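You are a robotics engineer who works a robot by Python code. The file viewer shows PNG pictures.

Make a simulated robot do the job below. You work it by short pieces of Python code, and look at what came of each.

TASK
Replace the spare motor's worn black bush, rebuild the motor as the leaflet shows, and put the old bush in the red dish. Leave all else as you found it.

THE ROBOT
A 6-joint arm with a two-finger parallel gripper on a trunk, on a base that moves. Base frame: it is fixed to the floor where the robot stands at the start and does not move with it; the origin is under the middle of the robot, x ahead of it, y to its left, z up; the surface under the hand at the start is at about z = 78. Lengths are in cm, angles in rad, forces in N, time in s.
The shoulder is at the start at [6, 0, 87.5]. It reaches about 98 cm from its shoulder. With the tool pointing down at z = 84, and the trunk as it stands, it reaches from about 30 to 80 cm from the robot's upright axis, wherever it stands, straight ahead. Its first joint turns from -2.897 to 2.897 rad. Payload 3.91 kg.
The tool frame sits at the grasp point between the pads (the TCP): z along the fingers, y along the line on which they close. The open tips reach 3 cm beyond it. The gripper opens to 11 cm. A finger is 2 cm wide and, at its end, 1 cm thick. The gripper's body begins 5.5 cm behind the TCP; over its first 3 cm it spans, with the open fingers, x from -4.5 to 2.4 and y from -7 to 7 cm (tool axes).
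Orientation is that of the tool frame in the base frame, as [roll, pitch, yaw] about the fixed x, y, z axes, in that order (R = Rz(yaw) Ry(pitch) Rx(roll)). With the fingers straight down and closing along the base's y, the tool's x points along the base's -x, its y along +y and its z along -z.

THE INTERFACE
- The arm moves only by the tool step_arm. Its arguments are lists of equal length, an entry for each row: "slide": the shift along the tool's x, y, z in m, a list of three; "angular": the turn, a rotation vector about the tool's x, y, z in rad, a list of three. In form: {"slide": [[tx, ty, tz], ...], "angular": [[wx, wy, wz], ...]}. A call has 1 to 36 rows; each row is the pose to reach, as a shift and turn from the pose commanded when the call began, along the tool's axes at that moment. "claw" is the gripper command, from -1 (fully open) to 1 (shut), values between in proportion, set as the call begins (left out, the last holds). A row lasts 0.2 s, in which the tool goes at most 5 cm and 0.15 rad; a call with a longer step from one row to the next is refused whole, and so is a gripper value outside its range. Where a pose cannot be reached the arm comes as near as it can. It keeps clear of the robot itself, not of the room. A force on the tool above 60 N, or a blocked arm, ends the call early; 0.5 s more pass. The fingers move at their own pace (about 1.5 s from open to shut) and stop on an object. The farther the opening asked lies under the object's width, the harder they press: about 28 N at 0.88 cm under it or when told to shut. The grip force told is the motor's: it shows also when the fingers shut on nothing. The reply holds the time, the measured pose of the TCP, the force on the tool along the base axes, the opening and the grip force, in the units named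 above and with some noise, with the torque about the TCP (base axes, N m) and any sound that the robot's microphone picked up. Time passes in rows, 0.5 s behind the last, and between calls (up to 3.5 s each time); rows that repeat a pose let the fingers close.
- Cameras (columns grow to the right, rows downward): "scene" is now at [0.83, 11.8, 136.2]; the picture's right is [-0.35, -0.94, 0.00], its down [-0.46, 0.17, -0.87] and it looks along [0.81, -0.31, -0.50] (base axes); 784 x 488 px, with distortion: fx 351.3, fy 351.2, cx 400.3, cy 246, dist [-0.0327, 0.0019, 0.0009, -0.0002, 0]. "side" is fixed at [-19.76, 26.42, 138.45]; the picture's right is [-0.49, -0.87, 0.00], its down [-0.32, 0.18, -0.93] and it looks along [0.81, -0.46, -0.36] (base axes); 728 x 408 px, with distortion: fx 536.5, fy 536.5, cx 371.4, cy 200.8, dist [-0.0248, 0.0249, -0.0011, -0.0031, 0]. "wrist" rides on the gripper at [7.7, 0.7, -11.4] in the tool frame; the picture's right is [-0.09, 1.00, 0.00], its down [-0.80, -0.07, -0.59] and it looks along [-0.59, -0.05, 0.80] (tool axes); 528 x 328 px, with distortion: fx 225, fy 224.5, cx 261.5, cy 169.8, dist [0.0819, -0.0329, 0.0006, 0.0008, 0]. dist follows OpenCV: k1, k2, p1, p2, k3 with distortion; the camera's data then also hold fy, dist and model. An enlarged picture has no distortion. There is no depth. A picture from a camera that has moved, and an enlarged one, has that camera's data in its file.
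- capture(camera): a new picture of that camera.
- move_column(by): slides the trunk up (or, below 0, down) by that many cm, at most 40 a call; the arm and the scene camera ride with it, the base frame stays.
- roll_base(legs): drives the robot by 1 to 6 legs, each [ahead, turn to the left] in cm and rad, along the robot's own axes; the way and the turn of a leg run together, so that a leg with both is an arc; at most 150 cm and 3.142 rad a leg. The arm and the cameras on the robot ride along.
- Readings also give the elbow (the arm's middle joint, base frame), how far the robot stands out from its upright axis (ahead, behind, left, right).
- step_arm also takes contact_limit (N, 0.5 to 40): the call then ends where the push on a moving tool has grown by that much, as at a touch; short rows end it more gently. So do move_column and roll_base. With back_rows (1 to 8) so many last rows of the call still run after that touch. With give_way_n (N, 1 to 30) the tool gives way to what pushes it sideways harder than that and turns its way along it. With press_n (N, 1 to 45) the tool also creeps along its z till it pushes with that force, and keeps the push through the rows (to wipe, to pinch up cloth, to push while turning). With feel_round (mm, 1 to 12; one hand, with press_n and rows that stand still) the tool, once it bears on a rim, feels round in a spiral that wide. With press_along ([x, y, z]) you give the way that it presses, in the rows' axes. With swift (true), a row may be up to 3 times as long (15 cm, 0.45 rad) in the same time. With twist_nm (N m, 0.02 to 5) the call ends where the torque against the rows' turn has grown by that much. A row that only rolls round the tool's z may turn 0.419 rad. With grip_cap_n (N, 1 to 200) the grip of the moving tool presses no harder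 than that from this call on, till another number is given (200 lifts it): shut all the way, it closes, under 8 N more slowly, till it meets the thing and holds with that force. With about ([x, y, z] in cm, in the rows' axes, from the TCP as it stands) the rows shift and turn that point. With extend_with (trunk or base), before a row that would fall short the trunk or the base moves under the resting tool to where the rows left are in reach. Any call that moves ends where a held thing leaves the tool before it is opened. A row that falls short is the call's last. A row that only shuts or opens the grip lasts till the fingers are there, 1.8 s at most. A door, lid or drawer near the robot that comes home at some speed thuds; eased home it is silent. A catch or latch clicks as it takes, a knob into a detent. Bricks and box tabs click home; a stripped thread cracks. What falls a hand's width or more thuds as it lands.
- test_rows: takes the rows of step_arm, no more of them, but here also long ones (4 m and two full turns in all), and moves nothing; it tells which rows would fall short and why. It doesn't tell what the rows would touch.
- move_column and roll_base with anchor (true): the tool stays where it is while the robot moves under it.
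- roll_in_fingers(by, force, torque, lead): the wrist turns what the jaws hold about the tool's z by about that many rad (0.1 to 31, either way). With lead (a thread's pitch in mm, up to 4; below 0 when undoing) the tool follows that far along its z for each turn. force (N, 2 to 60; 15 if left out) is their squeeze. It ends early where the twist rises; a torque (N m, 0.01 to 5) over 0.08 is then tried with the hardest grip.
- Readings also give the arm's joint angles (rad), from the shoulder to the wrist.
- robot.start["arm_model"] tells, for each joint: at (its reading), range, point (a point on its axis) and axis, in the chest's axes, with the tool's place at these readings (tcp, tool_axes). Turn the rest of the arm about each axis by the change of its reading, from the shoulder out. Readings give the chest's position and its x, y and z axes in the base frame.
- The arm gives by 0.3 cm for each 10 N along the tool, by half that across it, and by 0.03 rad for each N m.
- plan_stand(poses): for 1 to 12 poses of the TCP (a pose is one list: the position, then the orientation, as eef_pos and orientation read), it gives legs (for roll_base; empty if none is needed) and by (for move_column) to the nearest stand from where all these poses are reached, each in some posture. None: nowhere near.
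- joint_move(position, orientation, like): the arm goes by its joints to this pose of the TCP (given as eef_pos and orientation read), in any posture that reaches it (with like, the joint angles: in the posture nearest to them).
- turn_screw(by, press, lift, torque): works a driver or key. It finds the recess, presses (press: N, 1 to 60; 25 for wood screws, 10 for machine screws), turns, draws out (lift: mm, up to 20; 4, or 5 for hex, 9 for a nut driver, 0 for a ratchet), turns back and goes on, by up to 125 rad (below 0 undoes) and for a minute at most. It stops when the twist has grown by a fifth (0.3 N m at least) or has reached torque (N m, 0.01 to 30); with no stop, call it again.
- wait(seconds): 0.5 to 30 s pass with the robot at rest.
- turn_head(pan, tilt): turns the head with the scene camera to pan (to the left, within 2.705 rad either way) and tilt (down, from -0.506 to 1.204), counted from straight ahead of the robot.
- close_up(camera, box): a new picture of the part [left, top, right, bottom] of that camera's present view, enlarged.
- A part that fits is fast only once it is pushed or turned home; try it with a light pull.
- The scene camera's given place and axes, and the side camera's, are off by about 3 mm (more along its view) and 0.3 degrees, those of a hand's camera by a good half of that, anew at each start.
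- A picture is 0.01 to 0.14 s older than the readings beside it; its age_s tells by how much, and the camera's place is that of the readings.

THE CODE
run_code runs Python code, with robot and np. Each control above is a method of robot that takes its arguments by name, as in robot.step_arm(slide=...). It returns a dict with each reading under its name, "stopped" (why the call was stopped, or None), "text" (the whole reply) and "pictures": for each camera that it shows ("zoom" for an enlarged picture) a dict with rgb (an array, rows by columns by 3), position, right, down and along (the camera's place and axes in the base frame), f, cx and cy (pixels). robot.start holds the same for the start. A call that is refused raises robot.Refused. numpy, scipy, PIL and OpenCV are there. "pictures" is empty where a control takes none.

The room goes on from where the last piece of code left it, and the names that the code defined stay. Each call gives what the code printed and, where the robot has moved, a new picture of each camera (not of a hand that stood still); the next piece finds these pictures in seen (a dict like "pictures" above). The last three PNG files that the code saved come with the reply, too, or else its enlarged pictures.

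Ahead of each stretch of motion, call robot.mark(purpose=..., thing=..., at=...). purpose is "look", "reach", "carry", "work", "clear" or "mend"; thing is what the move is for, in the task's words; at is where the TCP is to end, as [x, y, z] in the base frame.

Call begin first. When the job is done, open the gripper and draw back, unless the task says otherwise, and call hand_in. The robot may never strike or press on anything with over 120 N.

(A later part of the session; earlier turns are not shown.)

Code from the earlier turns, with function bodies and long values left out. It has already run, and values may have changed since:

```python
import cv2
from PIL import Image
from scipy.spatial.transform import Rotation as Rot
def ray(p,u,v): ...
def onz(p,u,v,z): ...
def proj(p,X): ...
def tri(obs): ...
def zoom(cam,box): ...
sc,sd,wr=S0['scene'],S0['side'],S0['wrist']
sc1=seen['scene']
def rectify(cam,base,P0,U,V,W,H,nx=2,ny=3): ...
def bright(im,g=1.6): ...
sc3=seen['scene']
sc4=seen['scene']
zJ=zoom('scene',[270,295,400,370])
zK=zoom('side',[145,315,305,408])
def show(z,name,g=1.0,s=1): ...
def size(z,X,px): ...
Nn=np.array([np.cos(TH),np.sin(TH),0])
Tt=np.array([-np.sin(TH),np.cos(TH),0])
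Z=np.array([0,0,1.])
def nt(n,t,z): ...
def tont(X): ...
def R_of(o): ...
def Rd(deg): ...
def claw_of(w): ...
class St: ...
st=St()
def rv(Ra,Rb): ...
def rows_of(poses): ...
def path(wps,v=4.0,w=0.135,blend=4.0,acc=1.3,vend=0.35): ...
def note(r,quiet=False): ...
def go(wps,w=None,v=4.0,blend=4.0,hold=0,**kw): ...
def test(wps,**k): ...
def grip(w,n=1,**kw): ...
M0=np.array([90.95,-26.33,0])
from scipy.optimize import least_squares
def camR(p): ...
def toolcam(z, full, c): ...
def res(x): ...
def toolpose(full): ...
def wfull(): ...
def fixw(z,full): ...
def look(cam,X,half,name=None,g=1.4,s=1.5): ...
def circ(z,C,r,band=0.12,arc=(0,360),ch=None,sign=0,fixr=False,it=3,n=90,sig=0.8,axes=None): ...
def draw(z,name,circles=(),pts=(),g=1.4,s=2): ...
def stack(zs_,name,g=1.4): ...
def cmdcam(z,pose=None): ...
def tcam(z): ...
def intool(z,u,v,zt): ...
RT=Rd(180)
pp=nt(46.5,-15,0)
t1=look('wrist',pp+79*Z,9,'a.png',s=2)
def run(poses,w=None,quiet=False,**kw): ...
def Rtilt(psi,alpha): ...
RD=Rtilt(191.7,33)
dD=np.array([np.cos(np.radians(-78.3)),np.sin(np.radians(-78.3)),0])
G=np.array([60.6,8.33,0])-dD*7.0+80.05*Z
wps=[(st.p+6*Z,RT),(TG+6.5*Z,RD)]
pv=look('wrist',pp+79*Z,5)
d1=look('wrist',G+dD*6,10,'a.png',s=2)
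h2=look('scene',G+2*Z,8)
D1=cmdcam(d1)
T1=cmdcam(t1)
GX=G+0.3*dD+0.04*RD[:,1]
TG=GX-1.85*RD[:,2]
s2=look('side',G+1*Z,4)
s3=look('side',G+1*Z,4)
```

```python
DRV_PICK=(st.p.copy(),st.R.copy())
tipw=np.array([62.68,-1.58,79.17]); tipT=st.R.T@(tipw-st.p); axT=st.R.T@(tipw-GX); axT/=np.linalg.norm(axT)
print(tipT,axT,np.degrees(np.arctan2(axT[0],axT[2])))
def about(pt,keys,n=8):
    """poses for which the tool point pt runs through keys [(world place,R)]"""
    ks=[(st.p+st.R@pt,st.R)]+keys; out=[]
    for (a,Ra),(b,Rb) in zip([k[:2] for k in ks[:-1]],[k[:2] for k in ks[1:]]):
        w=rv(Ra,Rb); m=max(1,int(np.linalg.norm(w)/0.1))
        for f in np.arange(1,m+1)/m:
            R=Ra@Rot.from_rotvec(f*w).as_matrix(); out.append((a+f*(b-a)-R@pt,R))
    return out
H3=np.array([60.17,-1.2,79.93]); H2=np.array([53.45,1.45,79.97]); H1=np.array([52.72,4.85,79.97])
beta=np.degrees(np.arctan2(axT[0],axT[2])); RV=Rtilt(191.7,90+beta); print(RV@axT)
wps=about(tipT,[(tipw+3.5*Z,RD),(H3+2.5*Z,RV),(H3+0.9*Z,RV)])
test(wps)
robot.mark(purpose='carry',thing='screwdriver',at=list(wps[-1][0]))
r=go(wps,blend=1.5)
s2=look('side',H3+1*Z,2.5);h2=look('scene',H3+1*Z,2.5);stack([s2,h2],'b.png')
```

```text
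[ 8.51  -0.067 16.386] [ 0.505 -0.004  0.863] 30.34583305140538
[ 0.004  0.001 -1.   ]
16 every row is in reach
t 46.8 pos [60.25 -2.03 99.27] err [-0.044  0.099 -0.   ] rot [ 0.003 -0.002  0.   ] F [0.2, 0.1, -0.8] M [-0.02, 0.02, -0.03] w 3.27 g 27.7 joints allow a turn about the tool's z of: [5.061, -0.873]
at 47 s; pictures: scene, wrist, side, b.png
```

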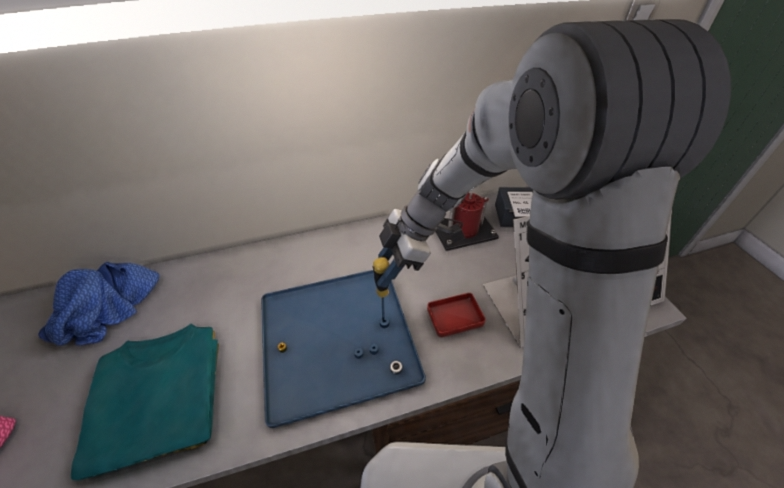

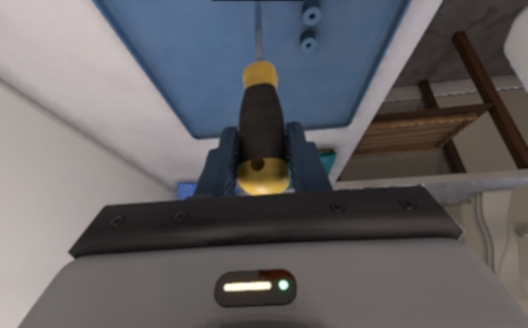

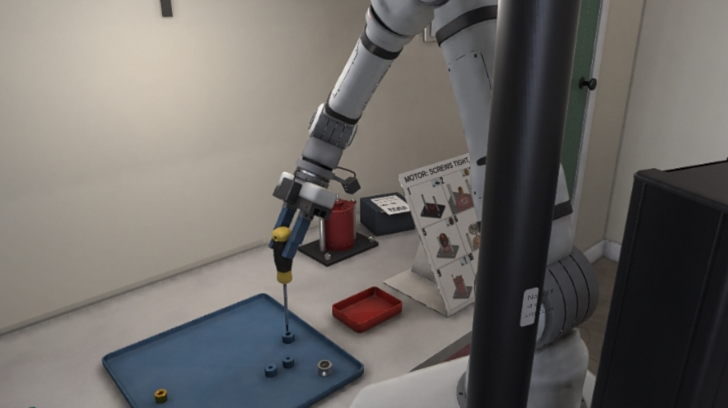

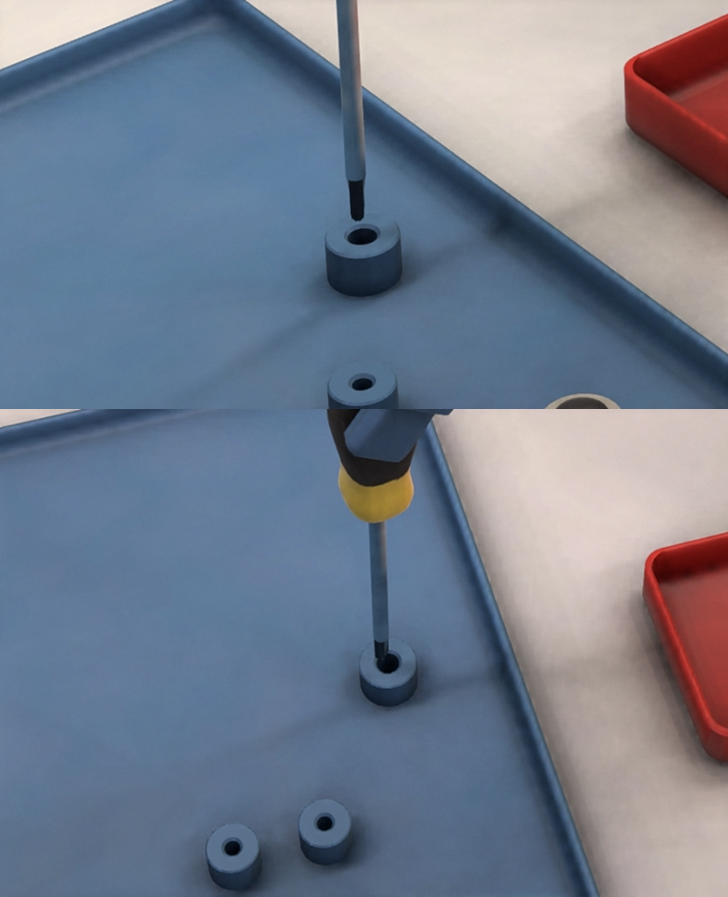

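```python
def crop(z,X,half=70,s=5,g=1.6,marks=()):
    u=proj(z,np.array(X,float)); x0,y0=int(u[0]-half),int(u[1]-half)
    im=Image.fromarray(bright(z['rgb'],g)).crop((x0,y0,x0+2*half,y0+2*half)).resize((2*half*s,2*half*s),Image.BICUBIC); im=np.array(im)
    for k in range((x0//20+1)*20,x0+2*half,20):
        x=int((k-x0+.5)*s); cv2.line(im,(x,0),(x,10),(255,255,0),1); cv2.putText(im,str(k),(x-14,24),0,0.45,(255,255,0),1)
    for k in range((y0//20+1)*20,y0+2*half,20):
        y=int((k-y0+.5)*s); cv2.line(im,(0,y),(10,y),(255,255,0),1); cv2.putText(im,str(k),(12,y+4),0,0.45,(255,255,0),1)
    for m in marks:
        m=proj(z,np.array(m,float)) if len(m)==3 else m
        cv2.drawMarker(im,(int((m[0]-x0+.5)*s),int((m[1]-y0+.5)*s)),(0,255,0),cv2.MARKER_CROSS,9,1)
    return im
def crops(L,name): Image.fromarray(np.hstack(L)).save(name)
A=tri([(s2,362,234),(h2,388,252)]);Bq=tri([(s2,356.5,180),(h2,380.5,232)]);print(A,Bq,Bq[0]-A[0],tont(Bq[0]-A[0]))
crops([crop(s2,H3+.7*Z,marks=[(362,234),(356.5,180)]),crop(h2,H3+.7*Z,marks=[(388,252),(380.5,232)])],'a.png')
print(tri([(s2,346.5,0),(h2,378,118)]))
```

```text
(array([60.471, -1.076, 79.723]), [0.097, 0.097]) (array([59.889, -0.831, 82.111]), [0.082, 0.082]) [-0.583  0.245  2.388] [-0.506  0.379  2.388]
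(array([61.011, -1.115, 87.813]), [0.258, 0.258])
at 47 s; pictures: a.png
```

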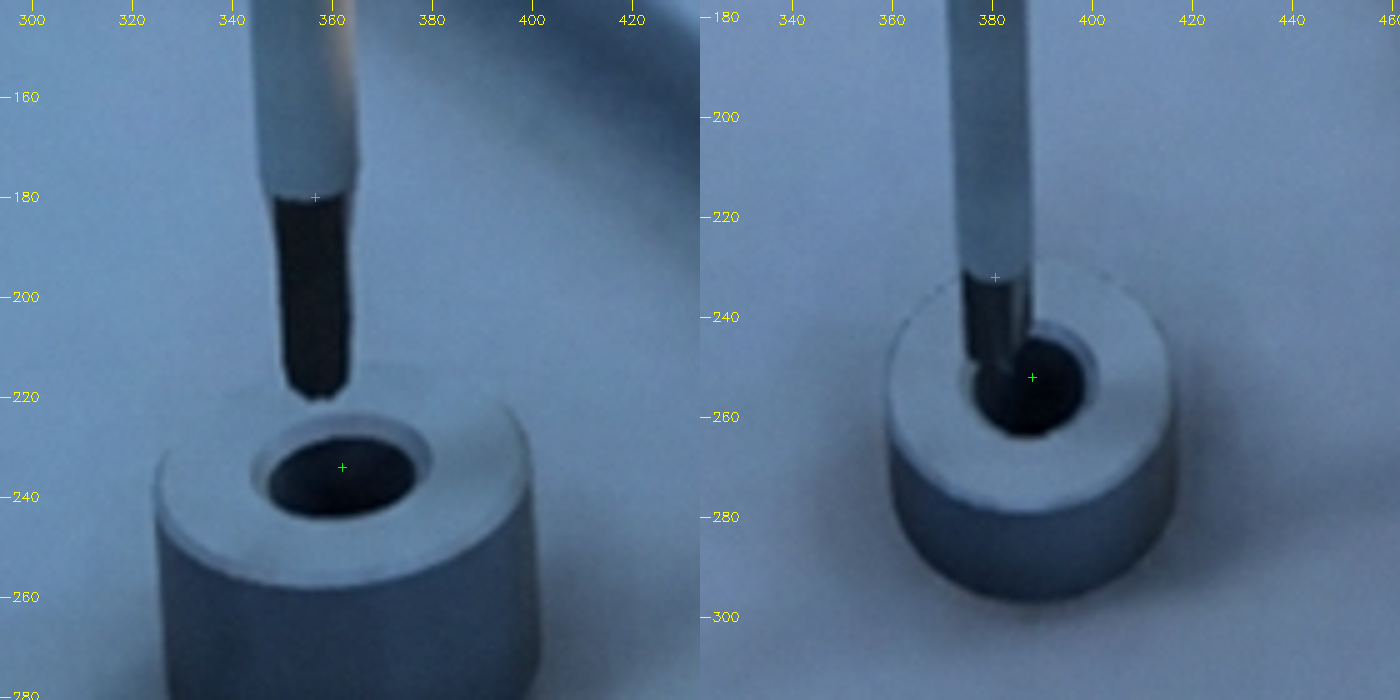

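```python
A=tri([(s2,362,234),(h2,387.5,252.3)])[0]
for o in [[(s2,355.5,176),(h2,380.7,226.5)],[(s2,356.8,219.5),(h2,381.5,251)]]:
    Bq=tri(o);print(Bq,tont(Bq[0]-A))
d4=look('wrist',st.p+st.R@np.array([3,0,8.]),9,'a.png',s=2)
for u,v in [(258.5,3),(259.5,55)]:
    f=wfull(); o,d=ray(tcam(f),u,v); nrm=np.cross(axT,[0,1,0]); s_=((np.array([0,0,1.85])-o)@nrm)/(d@nrm); print(o+s_*d)
```

```text
(array([60.115, -0.864, 82.118]), [0.104, 0.104]) [-0.266  0.268  2.367]
(array([59.987, -0.807, 80.628]), [0.064, 0.064]) [-0.376  0.355  0.877]
[ 7.471  0.326 14.611]
[4.236 0.143 9.086]
at 47 s; pictures: a.png
```

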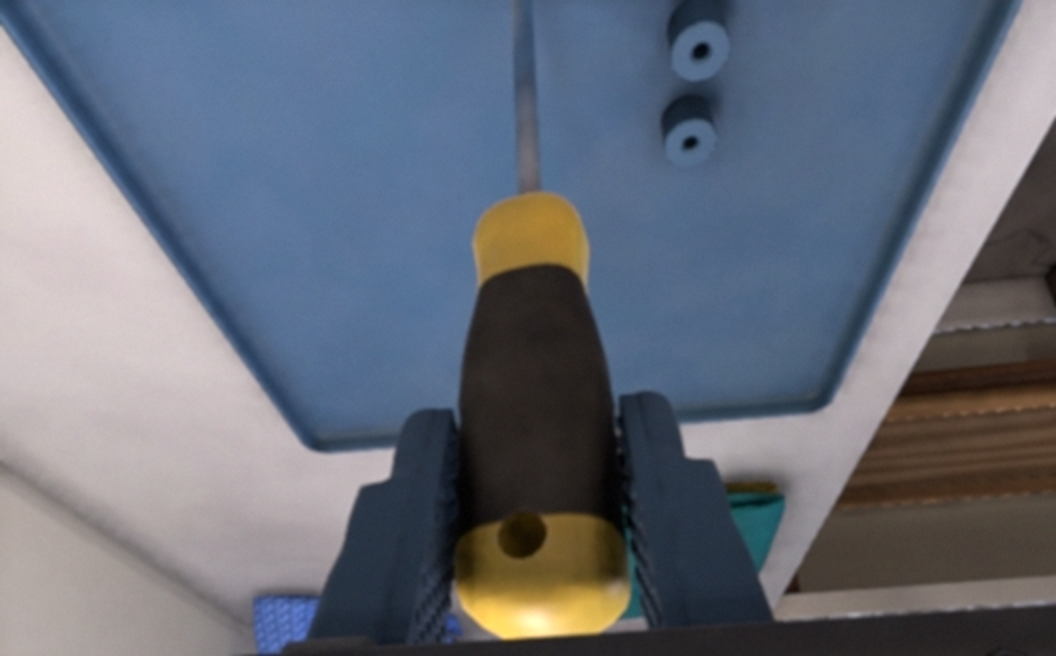

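```python
p0=st.p+0.33*Nn-0.31*Tt
robot.mark(purpose='work',thing='screwdriver',at=[60.5,-1.4,97.6])
r=go([(p0-0.3*Z,RV,0.5),(p0-2.0*Z,RV,0.4)],blend=0.2,contact_limit=3)
s2=look('side',H3+1*Z,2.5);h2=look('scene',H3+1*Z,2.5)
crops([crop(s2,H3+.7*Z),crop(h2,H3+.7*Z)],'a.png')
```

```text
t 48.4 pos [60.66 -2.31 97.45] err [-0.029  0.04   0.18 ] rot [ 0.003 -0.002  0.   ] F [0.2, 0.4, -0.9] M [-0.01, 0.0, -0.04] w 3.27 g 28.2 joints allow a turn about the tool's z of: [5.061, -0.698]
at 48 s; pictures: scene, wrist, side, a.png
```

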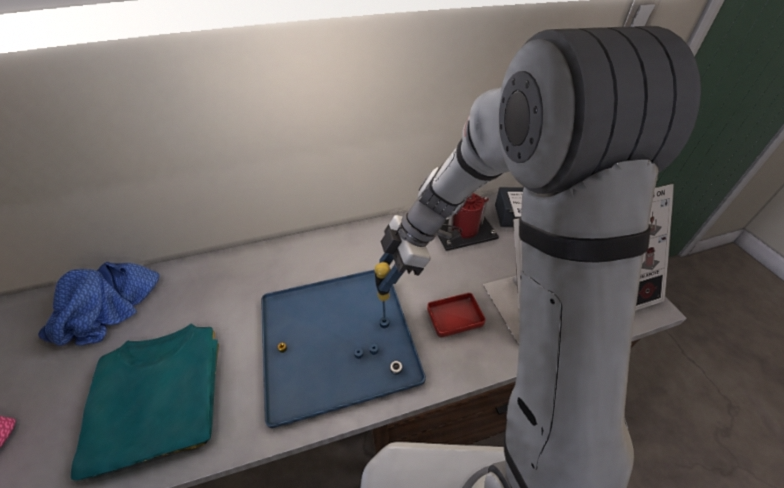

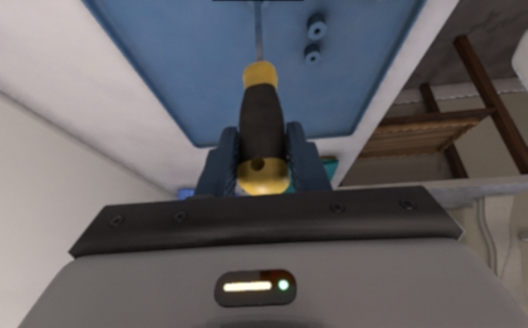

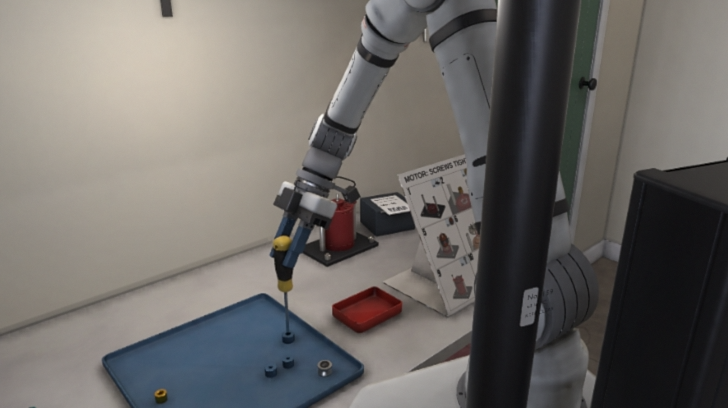

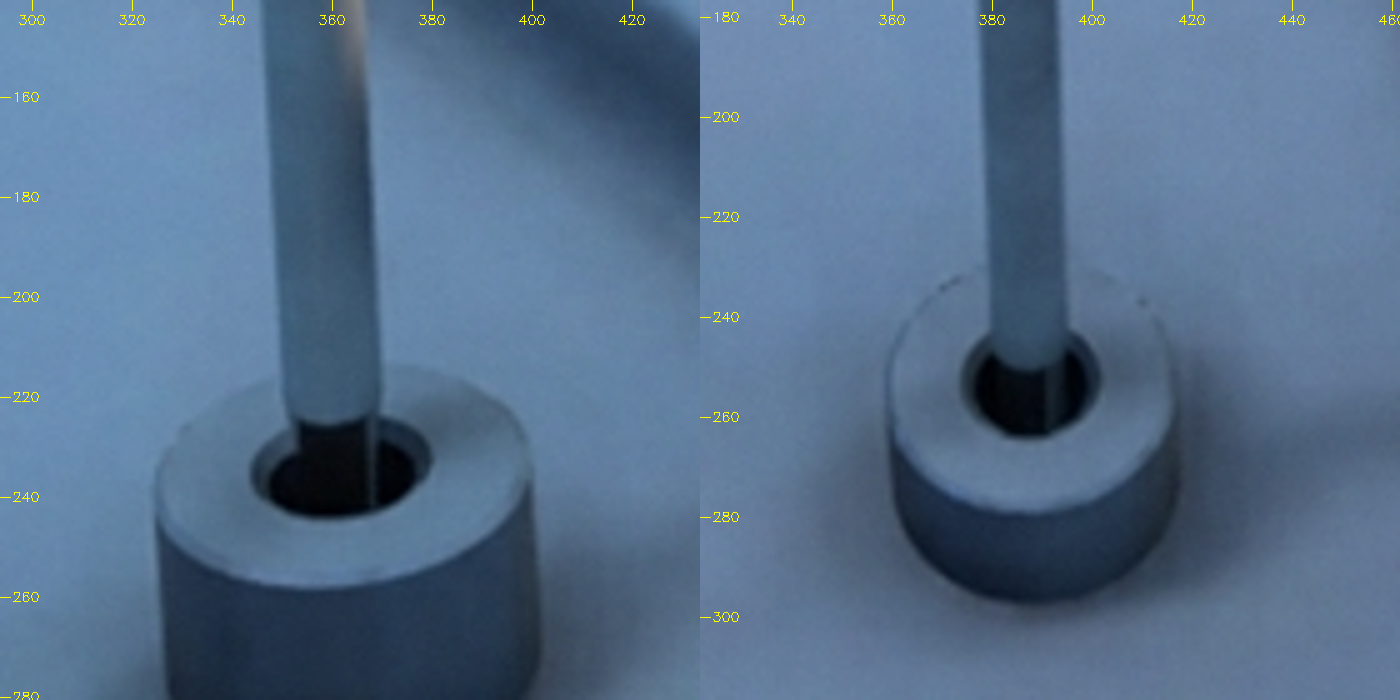

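```python
RU=Rd(191.7); c=np.array([-0.25,0,1.4]); cw=st.p+st.R@c; print(cw)
Pend=np.r_[(H3+0.08*dD+0.33*Nn)[:2],cw[2]+1.4]; print(Pend, Pend+RU@c)
wps=about(c,[(Pend+RU@c,RU)]); wps=[(p,R,1.9) for p,R in wps]
ps=[(st.p,st.R)]*2+path(wps,blend=0.3); print(len(ps))
r=run(ps,w=0,grip_cap_n=5)
def drv(name='a.png'):
    z=look('wrist',st.p+st.R@np.array([0,0,10.]),7.5); 
    s_=look('side',st.p+st.R@np.array([0,0,8.]),11.5); h_=look('scene',st.p+st.R@np.array([0,0,8.]),11.5)
    show(z,name,1.4,2); stack([s_,h_],'b.png'); return z,s_,h_
d5,s5,h5=drv()
```

```text
[60.502 -1.446 96.189]
[60.506 -1.198 97.589] [60.456 -0.953 96.189]
12
t 51.4 pos [60.6  -1.1  97.55] err [ 0.094  0.098 -0.039] rot [-0.001 -0.001  0.001] F [-0.7, -0.1, -1.1] M [0.05, 0.14, -0.01] w 3.4 g 5.1 joints allow a turn about the tool's z of: [4.363, -1.571]
at 51 s; pictures: scene, wrist, side, a.png, b.png
```

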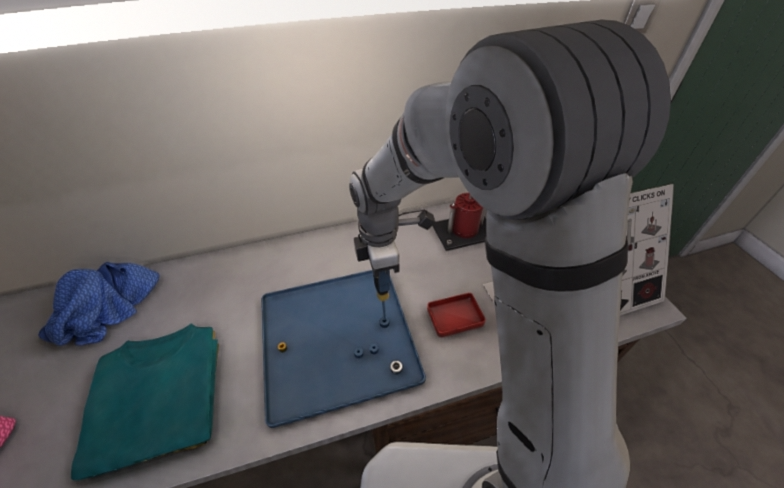

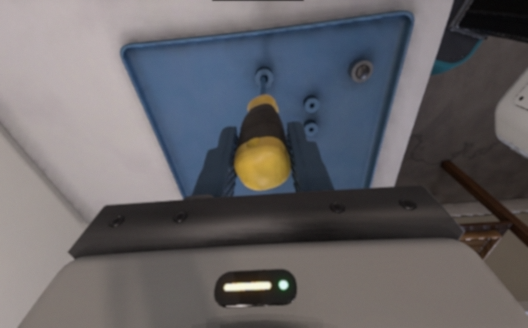

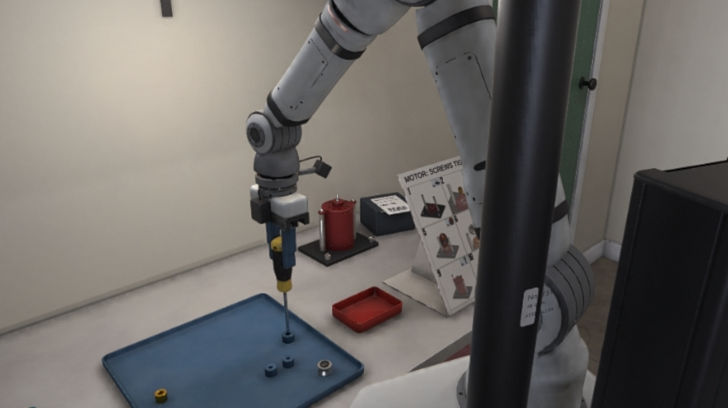

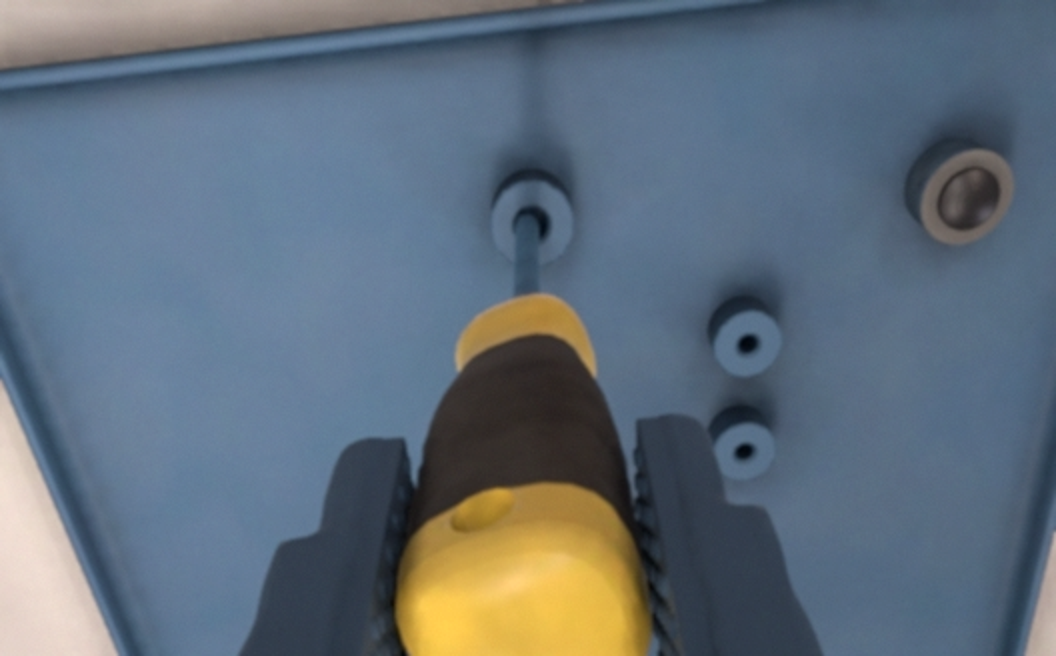

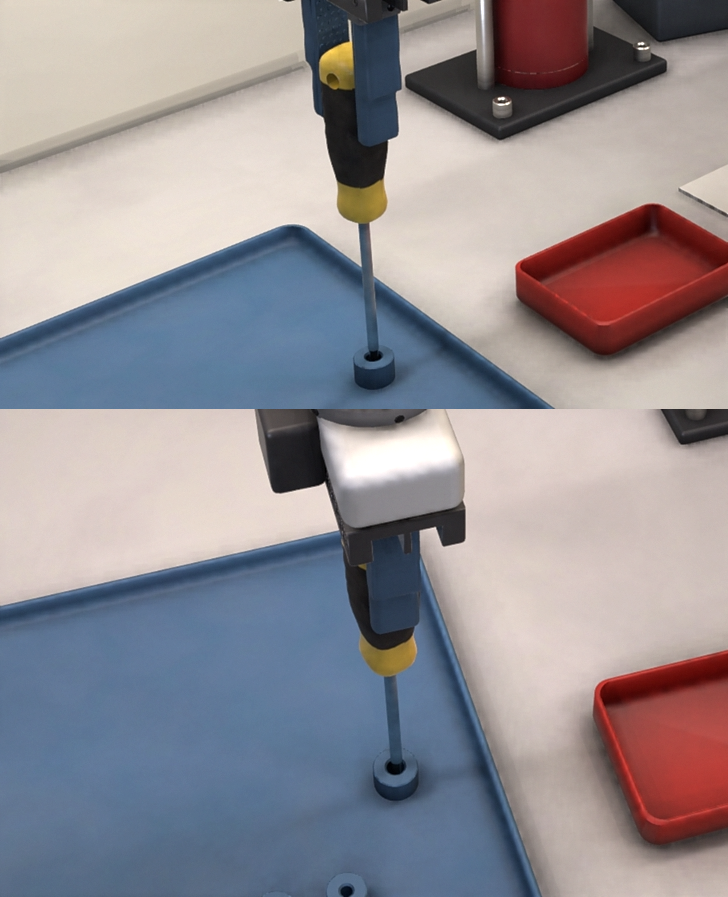

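```python
def T(v): return st.p+st.R@np.array(v,float)
def fingers(w):
    return [T([sx*0.96,sy*(w/2+dy),3.0]) for sx in(-1,1) for sy in(-1,1) for dy in (0.1,1.0)]
sa=look('side',T([0,0,3]),6); sb=look('side',T([0,0,13]),6); ha=look('scene',T([0,0,8]),8)
ax=[T([0,0,k]) for k in np.arange(-2,19.1,1.5)]
i1=draw(sa,None,pts=fingers(3.4)+ax,s=1.6);i2=draw(sb,None,pts=ax,s=1.6)
Image.fromarray(np.vstack([i1,i2])).save('a.png'); draw(ha,'b.png',pts=fingers(3.4)+ax,s=1.6)
draw(cmdcam(d5),'c.png',pts=fingers(3.4)+ax)
```

```text
at 51 s; pictures: a.png, b.png, c.png
```

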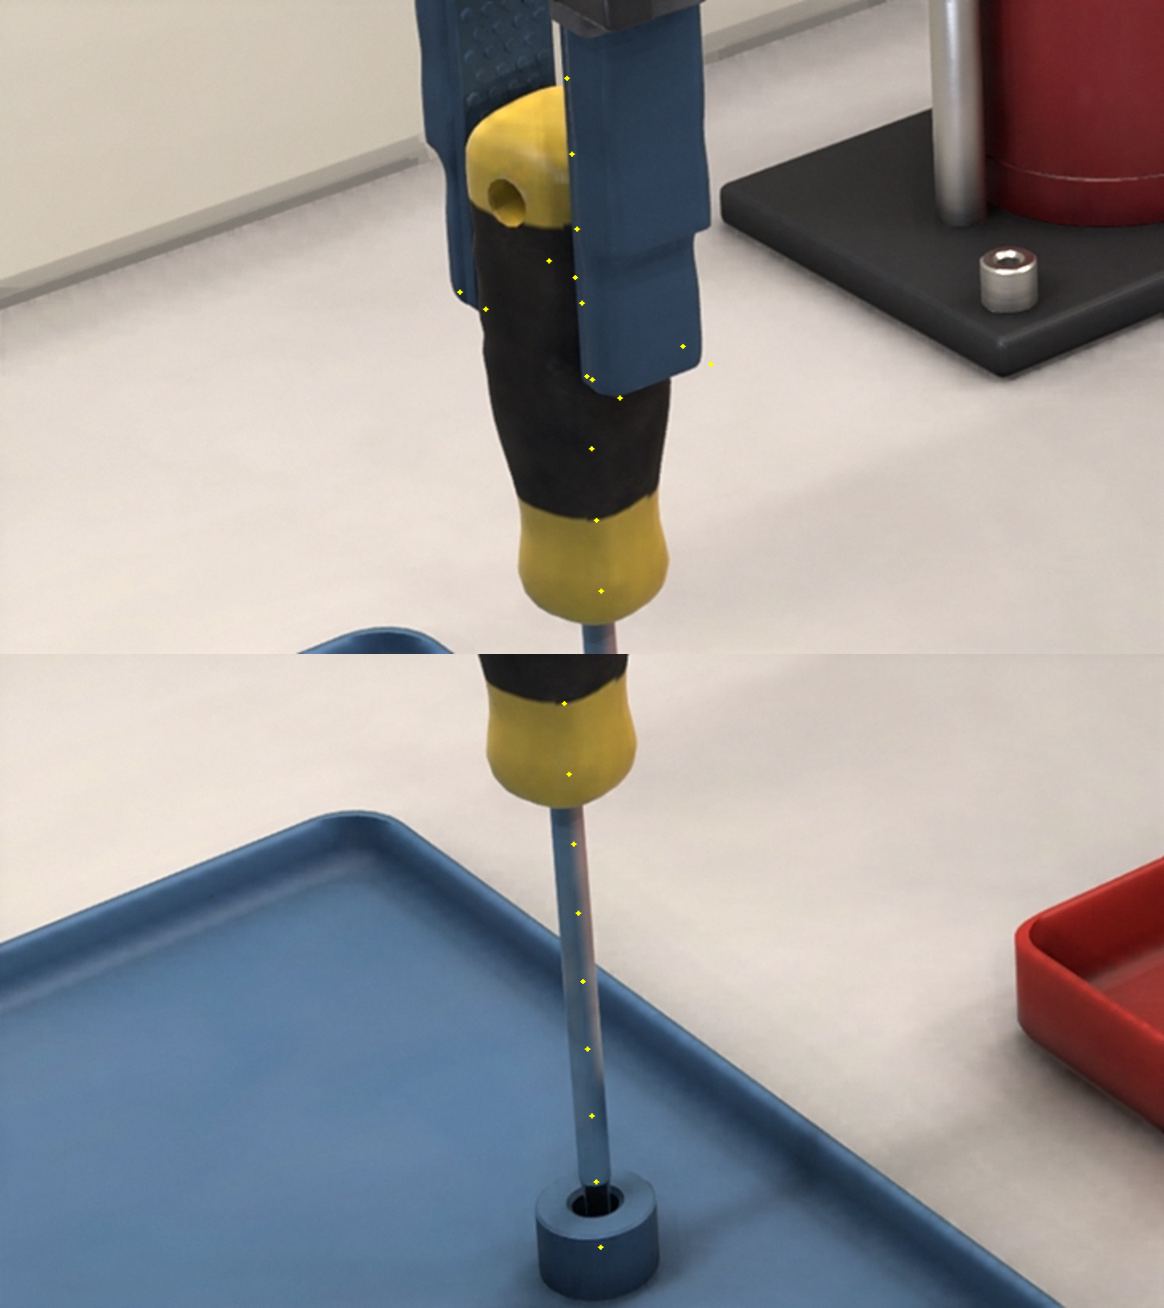

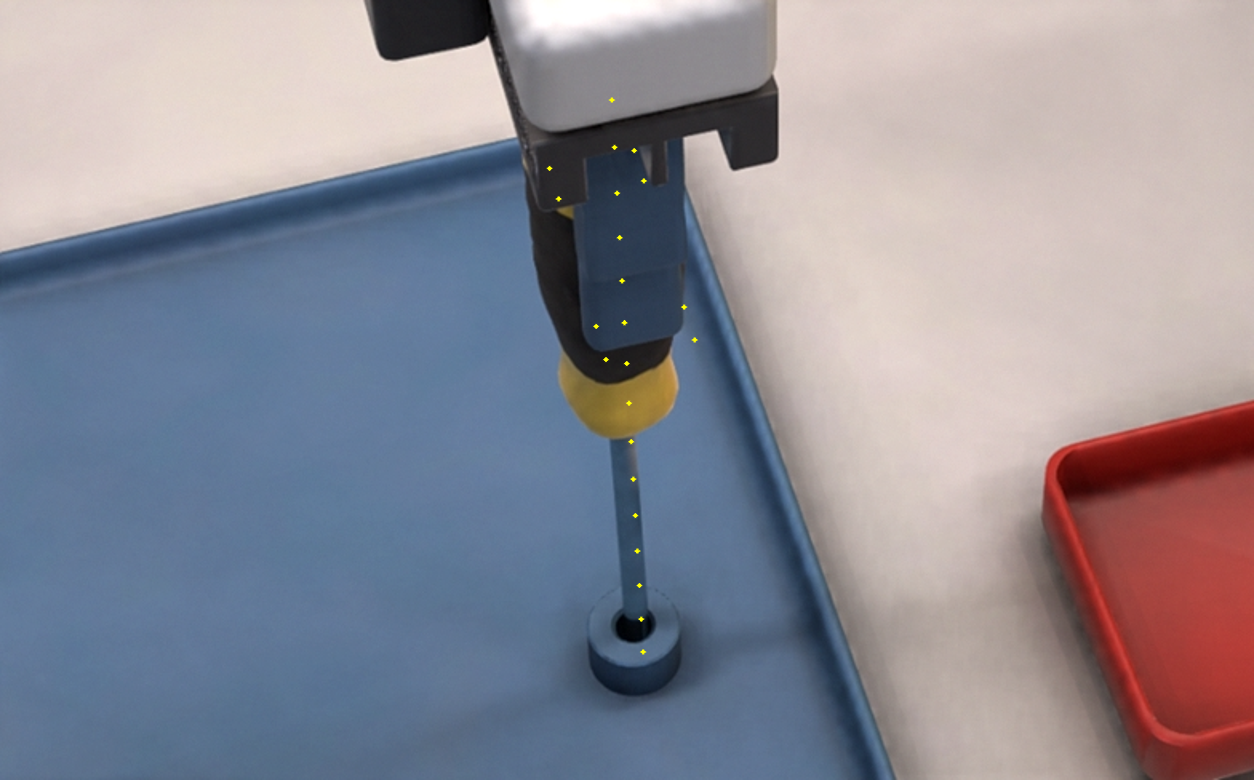

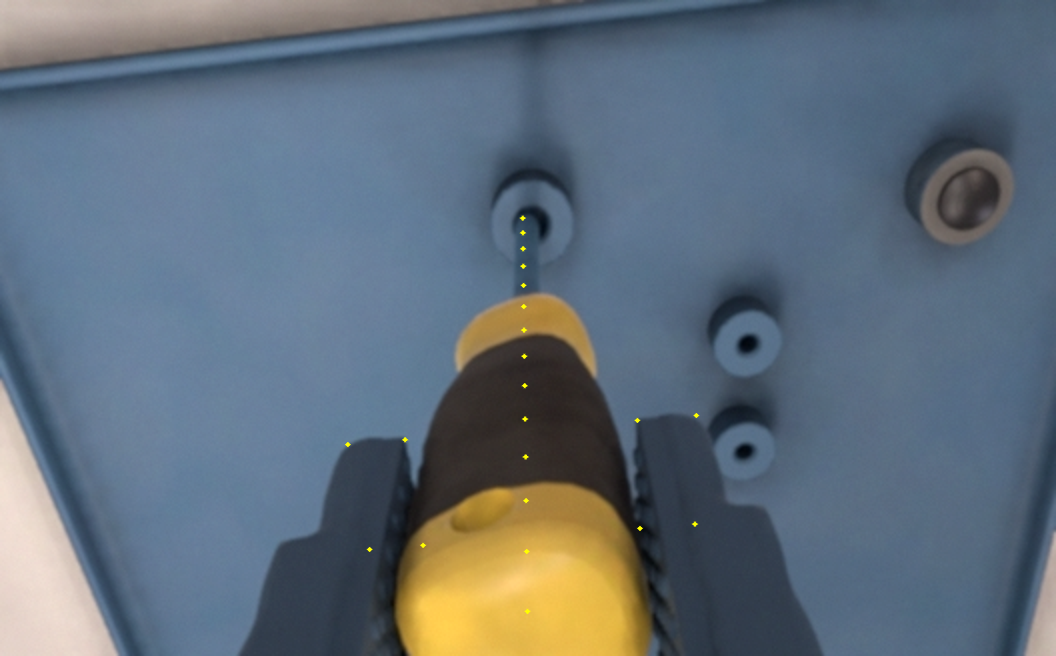

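```python
# lamp: tangent lines in the n-z plane from four head views
def lampedges(p,u):
    col=p['rgb'][:200,u].astype(float).min(1); idx=np.where(col>225)[0]
    return (idx.min()-.5,idx.max()+.5) if len(idx) else None
Ls=[]
for p,us in [(sc,(200,400)),(sc1,(100,300)),(sc3,(100,200)),(sc4,(100,300))]:
    for u in us:
        e=lampedges(p,u)
        if e is None: continue
        o,d=ray(p,u,e[1]); o=tont(o);d=tont(d); Ls.append((o[[0,2]],d[[0,2]]/np.linalg.norm(d[[0,2]])))
for r_ in (0,1.3,2):
    s=least_squares(lambda x:[d[0]*(x[1]-o[1])-d[1]*(x[0]-o[0])-r_ for o,d in Ls],[61,143]);print(r_,s.x,s.fun)
def armcheck(tcp,sh,R=None):
    W=np.array(tcp,float)-20.5*(R[:,2] if R is not None else -Z); D=W-sh; h=np.linalg.norm(D[:2]); d=np.linalg.norm(D)
    if d>77.3: return 'far %.1f'%d
    el=np.arctan2(D[2],h)+np.arccos((40.18**2+d*d-37.19**2)/(2*40.18*d)); u=np.r_[D[:2]/h,0]
    E=sh+40.18*(np.cos(el)*u+np.sin(el)*Z); f=(W-E)/37.19; up=-f[2]*u+(f@u)*Z
    pts=[(E+(W-E)*k+up*3.9*(1-k),5.5 if k<.2 or k>.9 else 4.6) for k in np.linspace(0,1,25)]
    lamp=min(np.hypot(tont(p)[0]-61.3,max(0,143-p[2]))-r-1.7 for p,r in pts)
    easel=min(np.linalg.norm(tont(p)-[58.1,min(tont(p)[1],-43.9),104])-r for p,r in pts+[(E,6.5)])
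    return 'd %.1f elbow z %.1f lamp %.1f easel %.1f'%(d,E[2],lamp,easel)
SL=np.array([89.72,-21.62,89.85]);SR=np.array([92.05,-31.42,89.85])
for name,sh in [('now',np.array([18.83,-17.83,105.4])),('new',np.array([12.75+3.2+6,-16.91-.1+.3,105.4])),('new+3',np.array([21.95,-16.7,108.4]))]:
    print(name)
    for X in (SL+17*Z,SR+17*Z,SR+19*Z,nt(74,-36,106),nt(68,-28,103),M0+83.5*Z): print('  ',tont(X),armcheck(X,sh))
```

```text
0 [ 64.698 140.635] [ 0.165 -0.11   0.07  -0.078  0.137  0.052 -0.084 -0.15 ]
1.3 [ 64.827 141.946] [ 0.163 -0.112  0.071 -0.076  0.129  0.045 -0.075 -0.142]
2 [ 64.896 142.652] [ 0.162 -0.113  0.071 -0.075  0.124  0.041 -0.071 -0.137]
now
   [ 81.797 -42.737 106.85 ] d 74.3 elbow z 127.1 lamp 7.2 easel 22.1
   [ 81.68  -52.809 106.85 ] far 77.6
   [ 81.68  -52.809 108.85 ] far 78.2
   [ 74. -36. 106.] d 65.2 elbow z 136.2 lamp 4.4 easel 22.8
   [ 68. -28. 103.] d 57.3 elbow z 139.7 lamp 6.7 easel 21.5
   [ 81.847 -47.604  83.5  ] d 72.6 elbow z 118.0 lamp 16.6 easel 7.5
new
   [ 81.797 -42.737 106.85 ] d 71.4 elbow z 131.0 lamp 4.6 easel 24.0
   [ 81.68  -52.809 106.85 ] d 74.9 elbow z 126.1 lamp 7.7 easel 18.8
   [ 81.68  -52.809 108.85 ] d 75.5 elbow z 125.8 lamp 7.1 easel 18.5
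   [ 74. -36. 106.] d 62.3 elbow z 138.2 lamp 3.3 easel 23.0
   [ 68. -28. 103.] d 54.3 elbow z 141.1 lamp 6.0 easel 21.5
   [ 81.847 -47.604  83.5  ] d 69.7 elbow z 121.5 lamp 12.7 easel 9.6
new+3
   [ 81.797 -42.737 106.85 ] d 70.5 elbow z 133.6 lamp 2.9 easel 25.1
   [ 81.68  -52.809 106.85 ] d 74.1 elbow z 129.0 lamp 5.8 easel 21.4
   [ 81.68  -52.809 108.85 ] d 74.6 elbow z 129.1 lamp 5.1 easel 21.4
   [ 74. -36. 106.] d 61.3 elbow z 140.5 lamp 2.0 easel 23.1
   [ 68. -28. 103.] d 53.3 elbow z 143.4 lamp 4.8 easel 21.5
   [ 81.847 -47.604  83.5  ] d 69.8 elbow z 122.7 lamp 11.3 easel 10.3
at 51 s; pictures: none, as the robot has not moved
```

```python
p1=st.p+0.08*dD-2.95*Z
r=go([(p1,RU,0.6)],w=0,grip_cap_n=4)
r=grip(0,n=3,grip_cap_n=200)
robot.mark(purpose='carry',thing='screwdriver',at=list(SL+16.9*Z))
r=go([(st.p+3*Z,RU,1.2),(st.p+5*Z,RU)])
d6,s6,h6=drv()
sa=look('side',T([0,0,3]),6); sb=look('side',T([0,0,12]),6); ha=look('scene',T([0,0,9]),8)
ax=[T([0,0,k]) for k in np.arange(-2,17,1.5)]
i1=draw(sa,None,pts=fingers(3.3)+ax,s=1.6);i2=draw(sb,None,pts=ax,s=1.6)
Image.fromarray(np.vstack([i1,i2])).save('a.png'); draw(ha,'b.png',pts=fingers(3.3)+ax,s=1.6)
draw(cmdcam(d6),'c.png',pts=fingers(3.3)+ax)
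```

```text
t 52.9 pos [60.43 -1.19 94.76] err [-0.093  0.087  0.121] rot [ 0.001 -0.     0.001] F [0.3, -0.8, 3.1] M [-0.04, 0.02, 0.0] w 3.39 g 2.2 joints allow a turn about the tool's z of: [4.363, -1.571]
t 53.5 pos [60.43 -1.19 94.74] err [-0.093  0.087  0.101] rot [0.001 0.001 0.001] F [0.5, 1.0, 3.9] M [0.0, 0.07, 0.0] w 3.33 g 26.4 mean force: [-0.4, 0.08, 4.21] joints allow a turn about the tool's z of: [4.363, -1.571]
t 55.0 pos [60.46 -1.28 99.63] err [-0.063 -0.003 -0.009] rot [0.001 0.001 0.001] F [-0.1, -0.7, -0.2] M [0.02, 0.0, -0.01] w 3.33 g 26.1 joints allow a turn about the tool's z of: [4.363, -1.571]
at 55 s; pictures: scene, wrist, side, a.png, b.png, c.png
```

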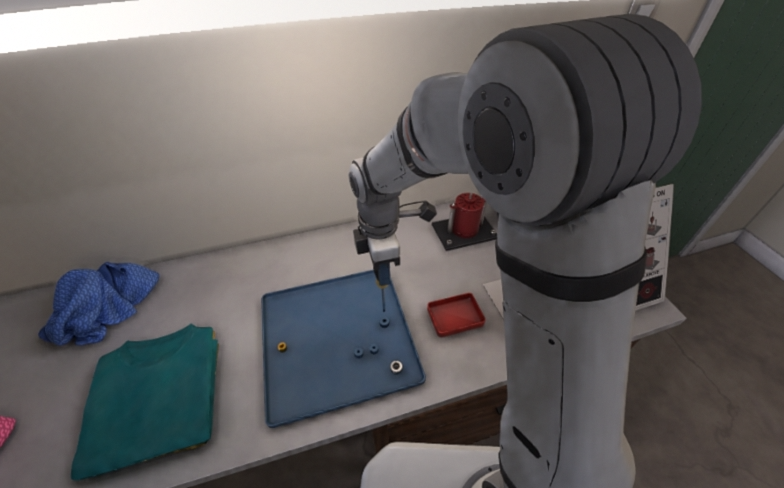

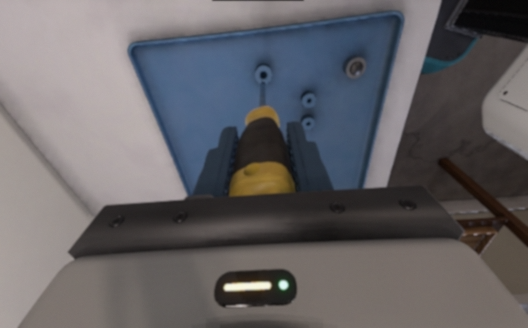

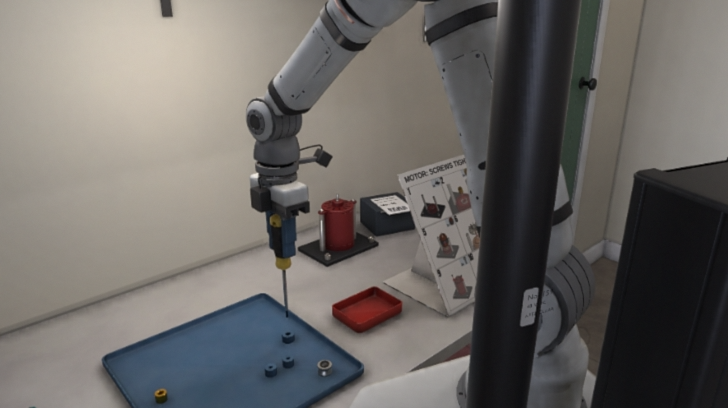

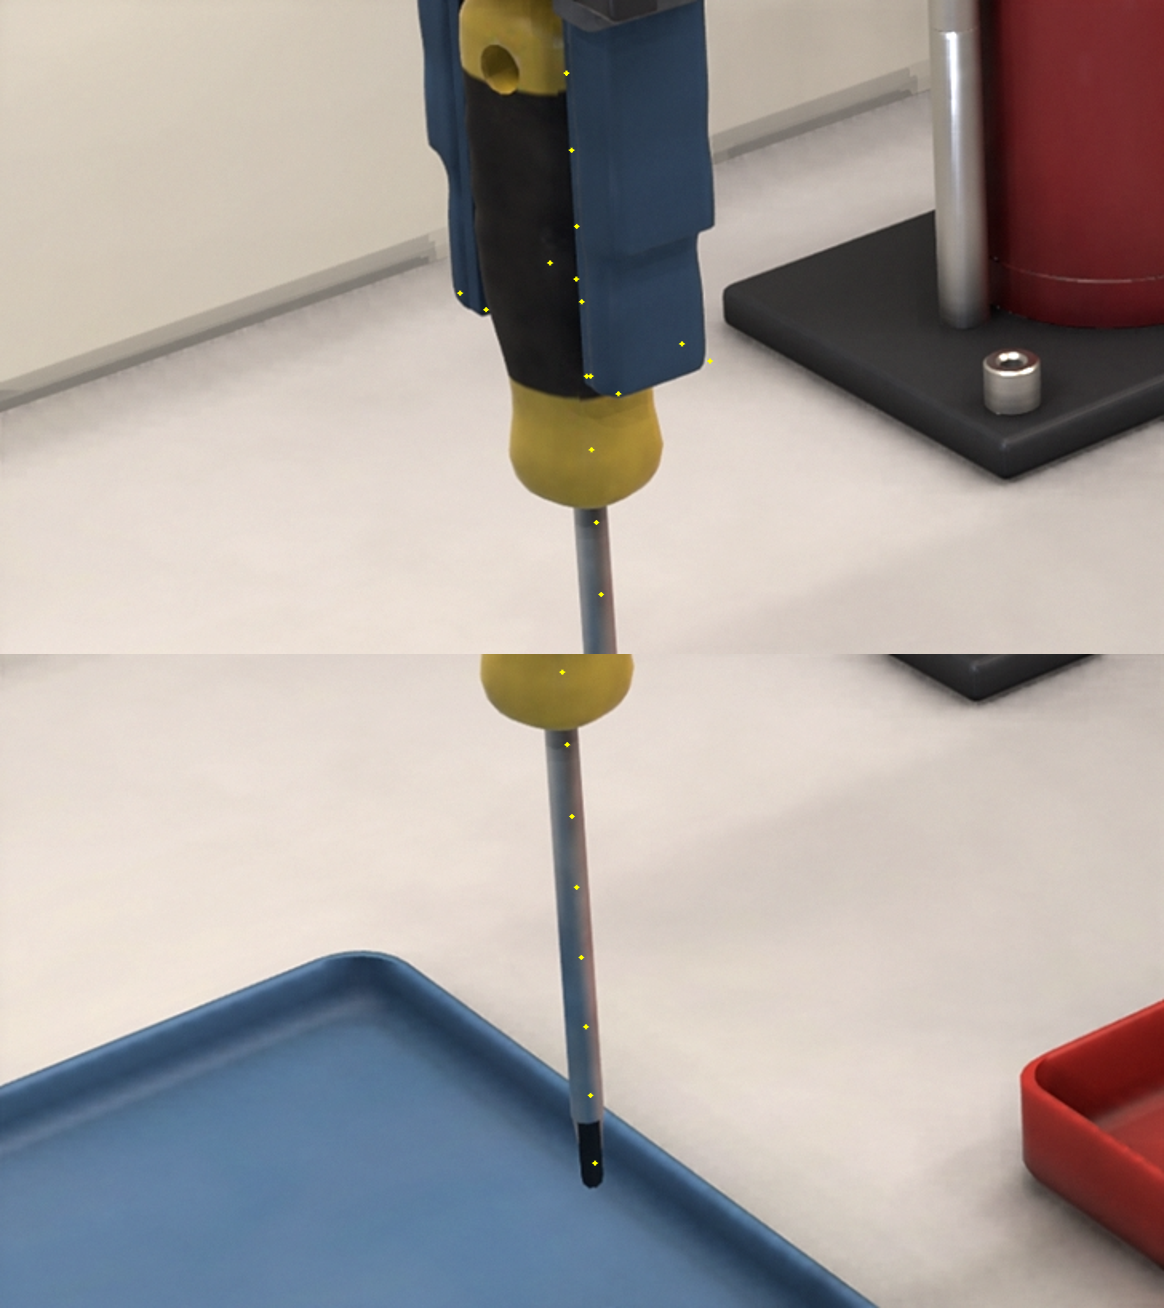

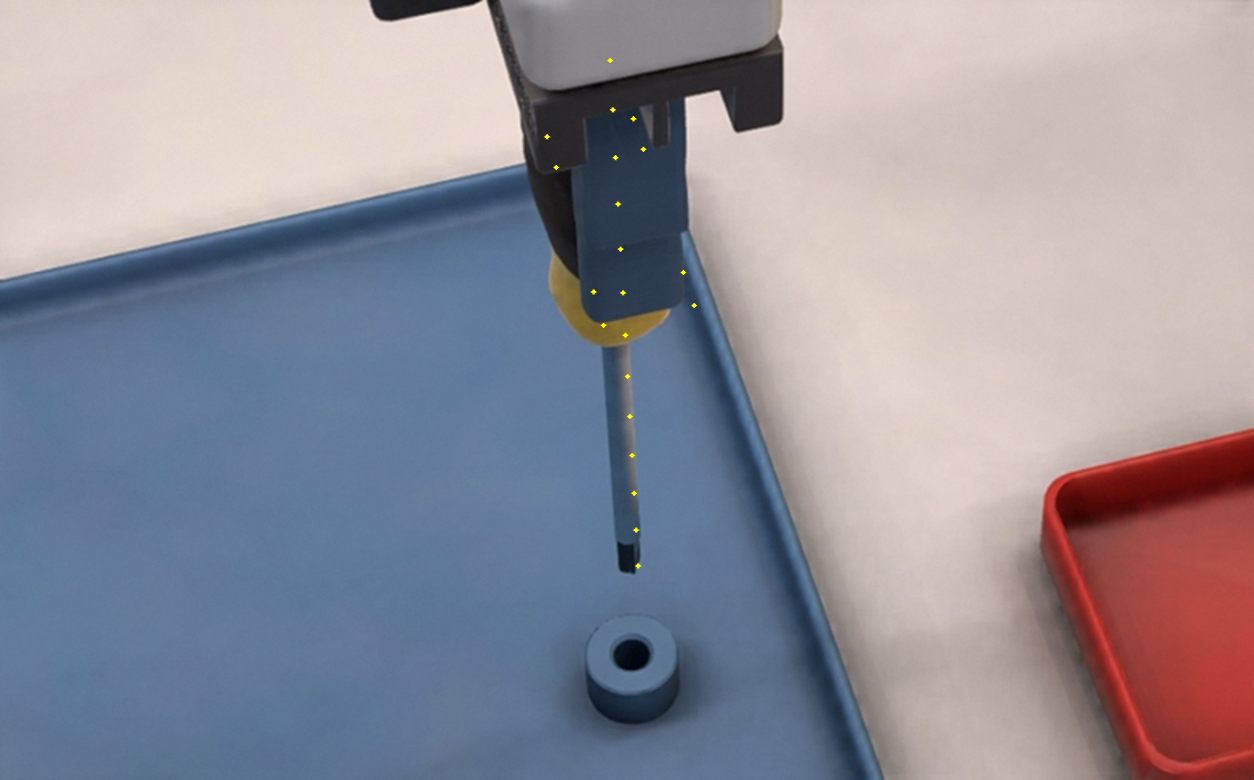

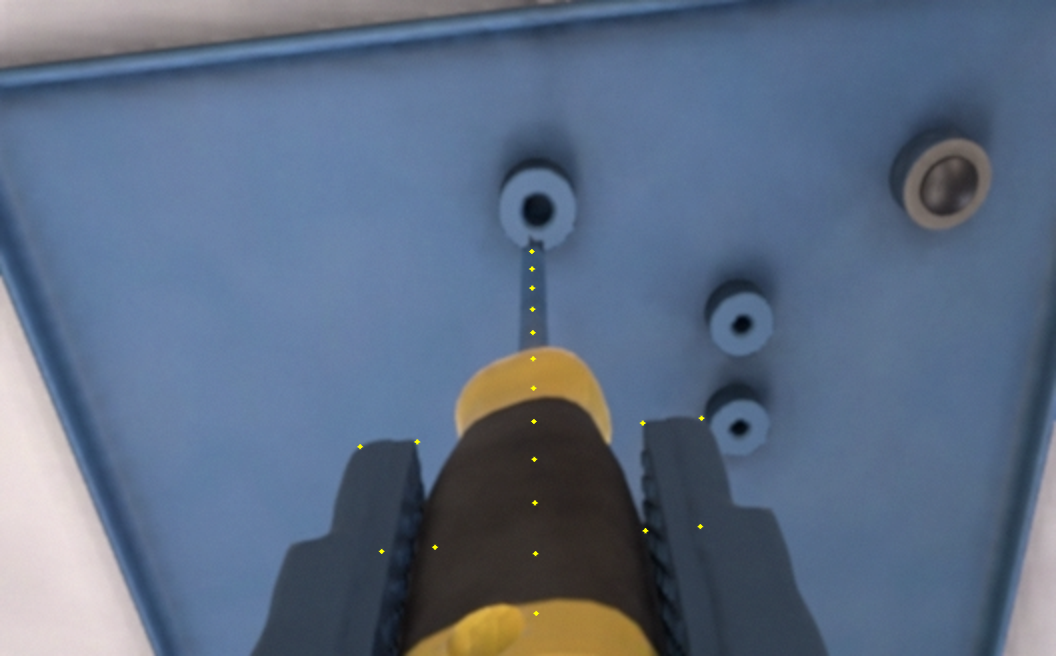

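```python
print('wall',[tont(onz(sc4,*a,78))[0] for a in [(200,254),(400,213)]],'bracket',[tont(o+d*(96-o@Nn)/(d@Nn)) for o,d in [ray(sc,483,54),ray(sc,274,58)]])
r=robot.roll_base(legs=[[3.2,0.173]],anchor=True); print(r['text']); note(r)
```

```text
wall [np.float64(97.0695889043802), np.float64(96.54986059585065)] bracket [array([ 96.   , -85.917, 134.527]), array([ 96.   , -16.813, 134.285])]
time_s: 57.6
eef_pos: [60.46, -1.2, 99.68]
orientation: [3.141, 0.004, -1.361]
force: [-0.2, -0.7, -1.4]
moment: [0.03, 0.05, 0.0]
grip_width: 3.33
grip_force: 25.8
joint angles: [-0.347, 0.225, 0.0, 2.129, 0.003, 0.785, -1.386]
elbow: [33.8, -12.37, 143.29]
trunk travel left (down, up): [-47.9, 13.1]
robot x, y, heading: [16.23, -17.54, 0.047]
stands out: [51.0, 26.0, 26.3, 26.3]
chest position: [16.29, -17.63, 105.4]
chest axes: [[0.9988, 0.0495, -0.0002], [-0.0495, 0.9988, -0.0001], [0.0002, 0.0001, 1.0]]
head pan, tilt: [0.052, 0.799]
stops so far: 1
t 57.6 pos [60.46 -1.2  99.68] err [-0.063  0.077  0.041] rot [0.004 0.001 0.006] F [-0.2, -0.7, -1.4] M [0.03, 0.05, 0.0] w 3.33 g 25.8
at 58 s; pictures: scene, wrist, side
```

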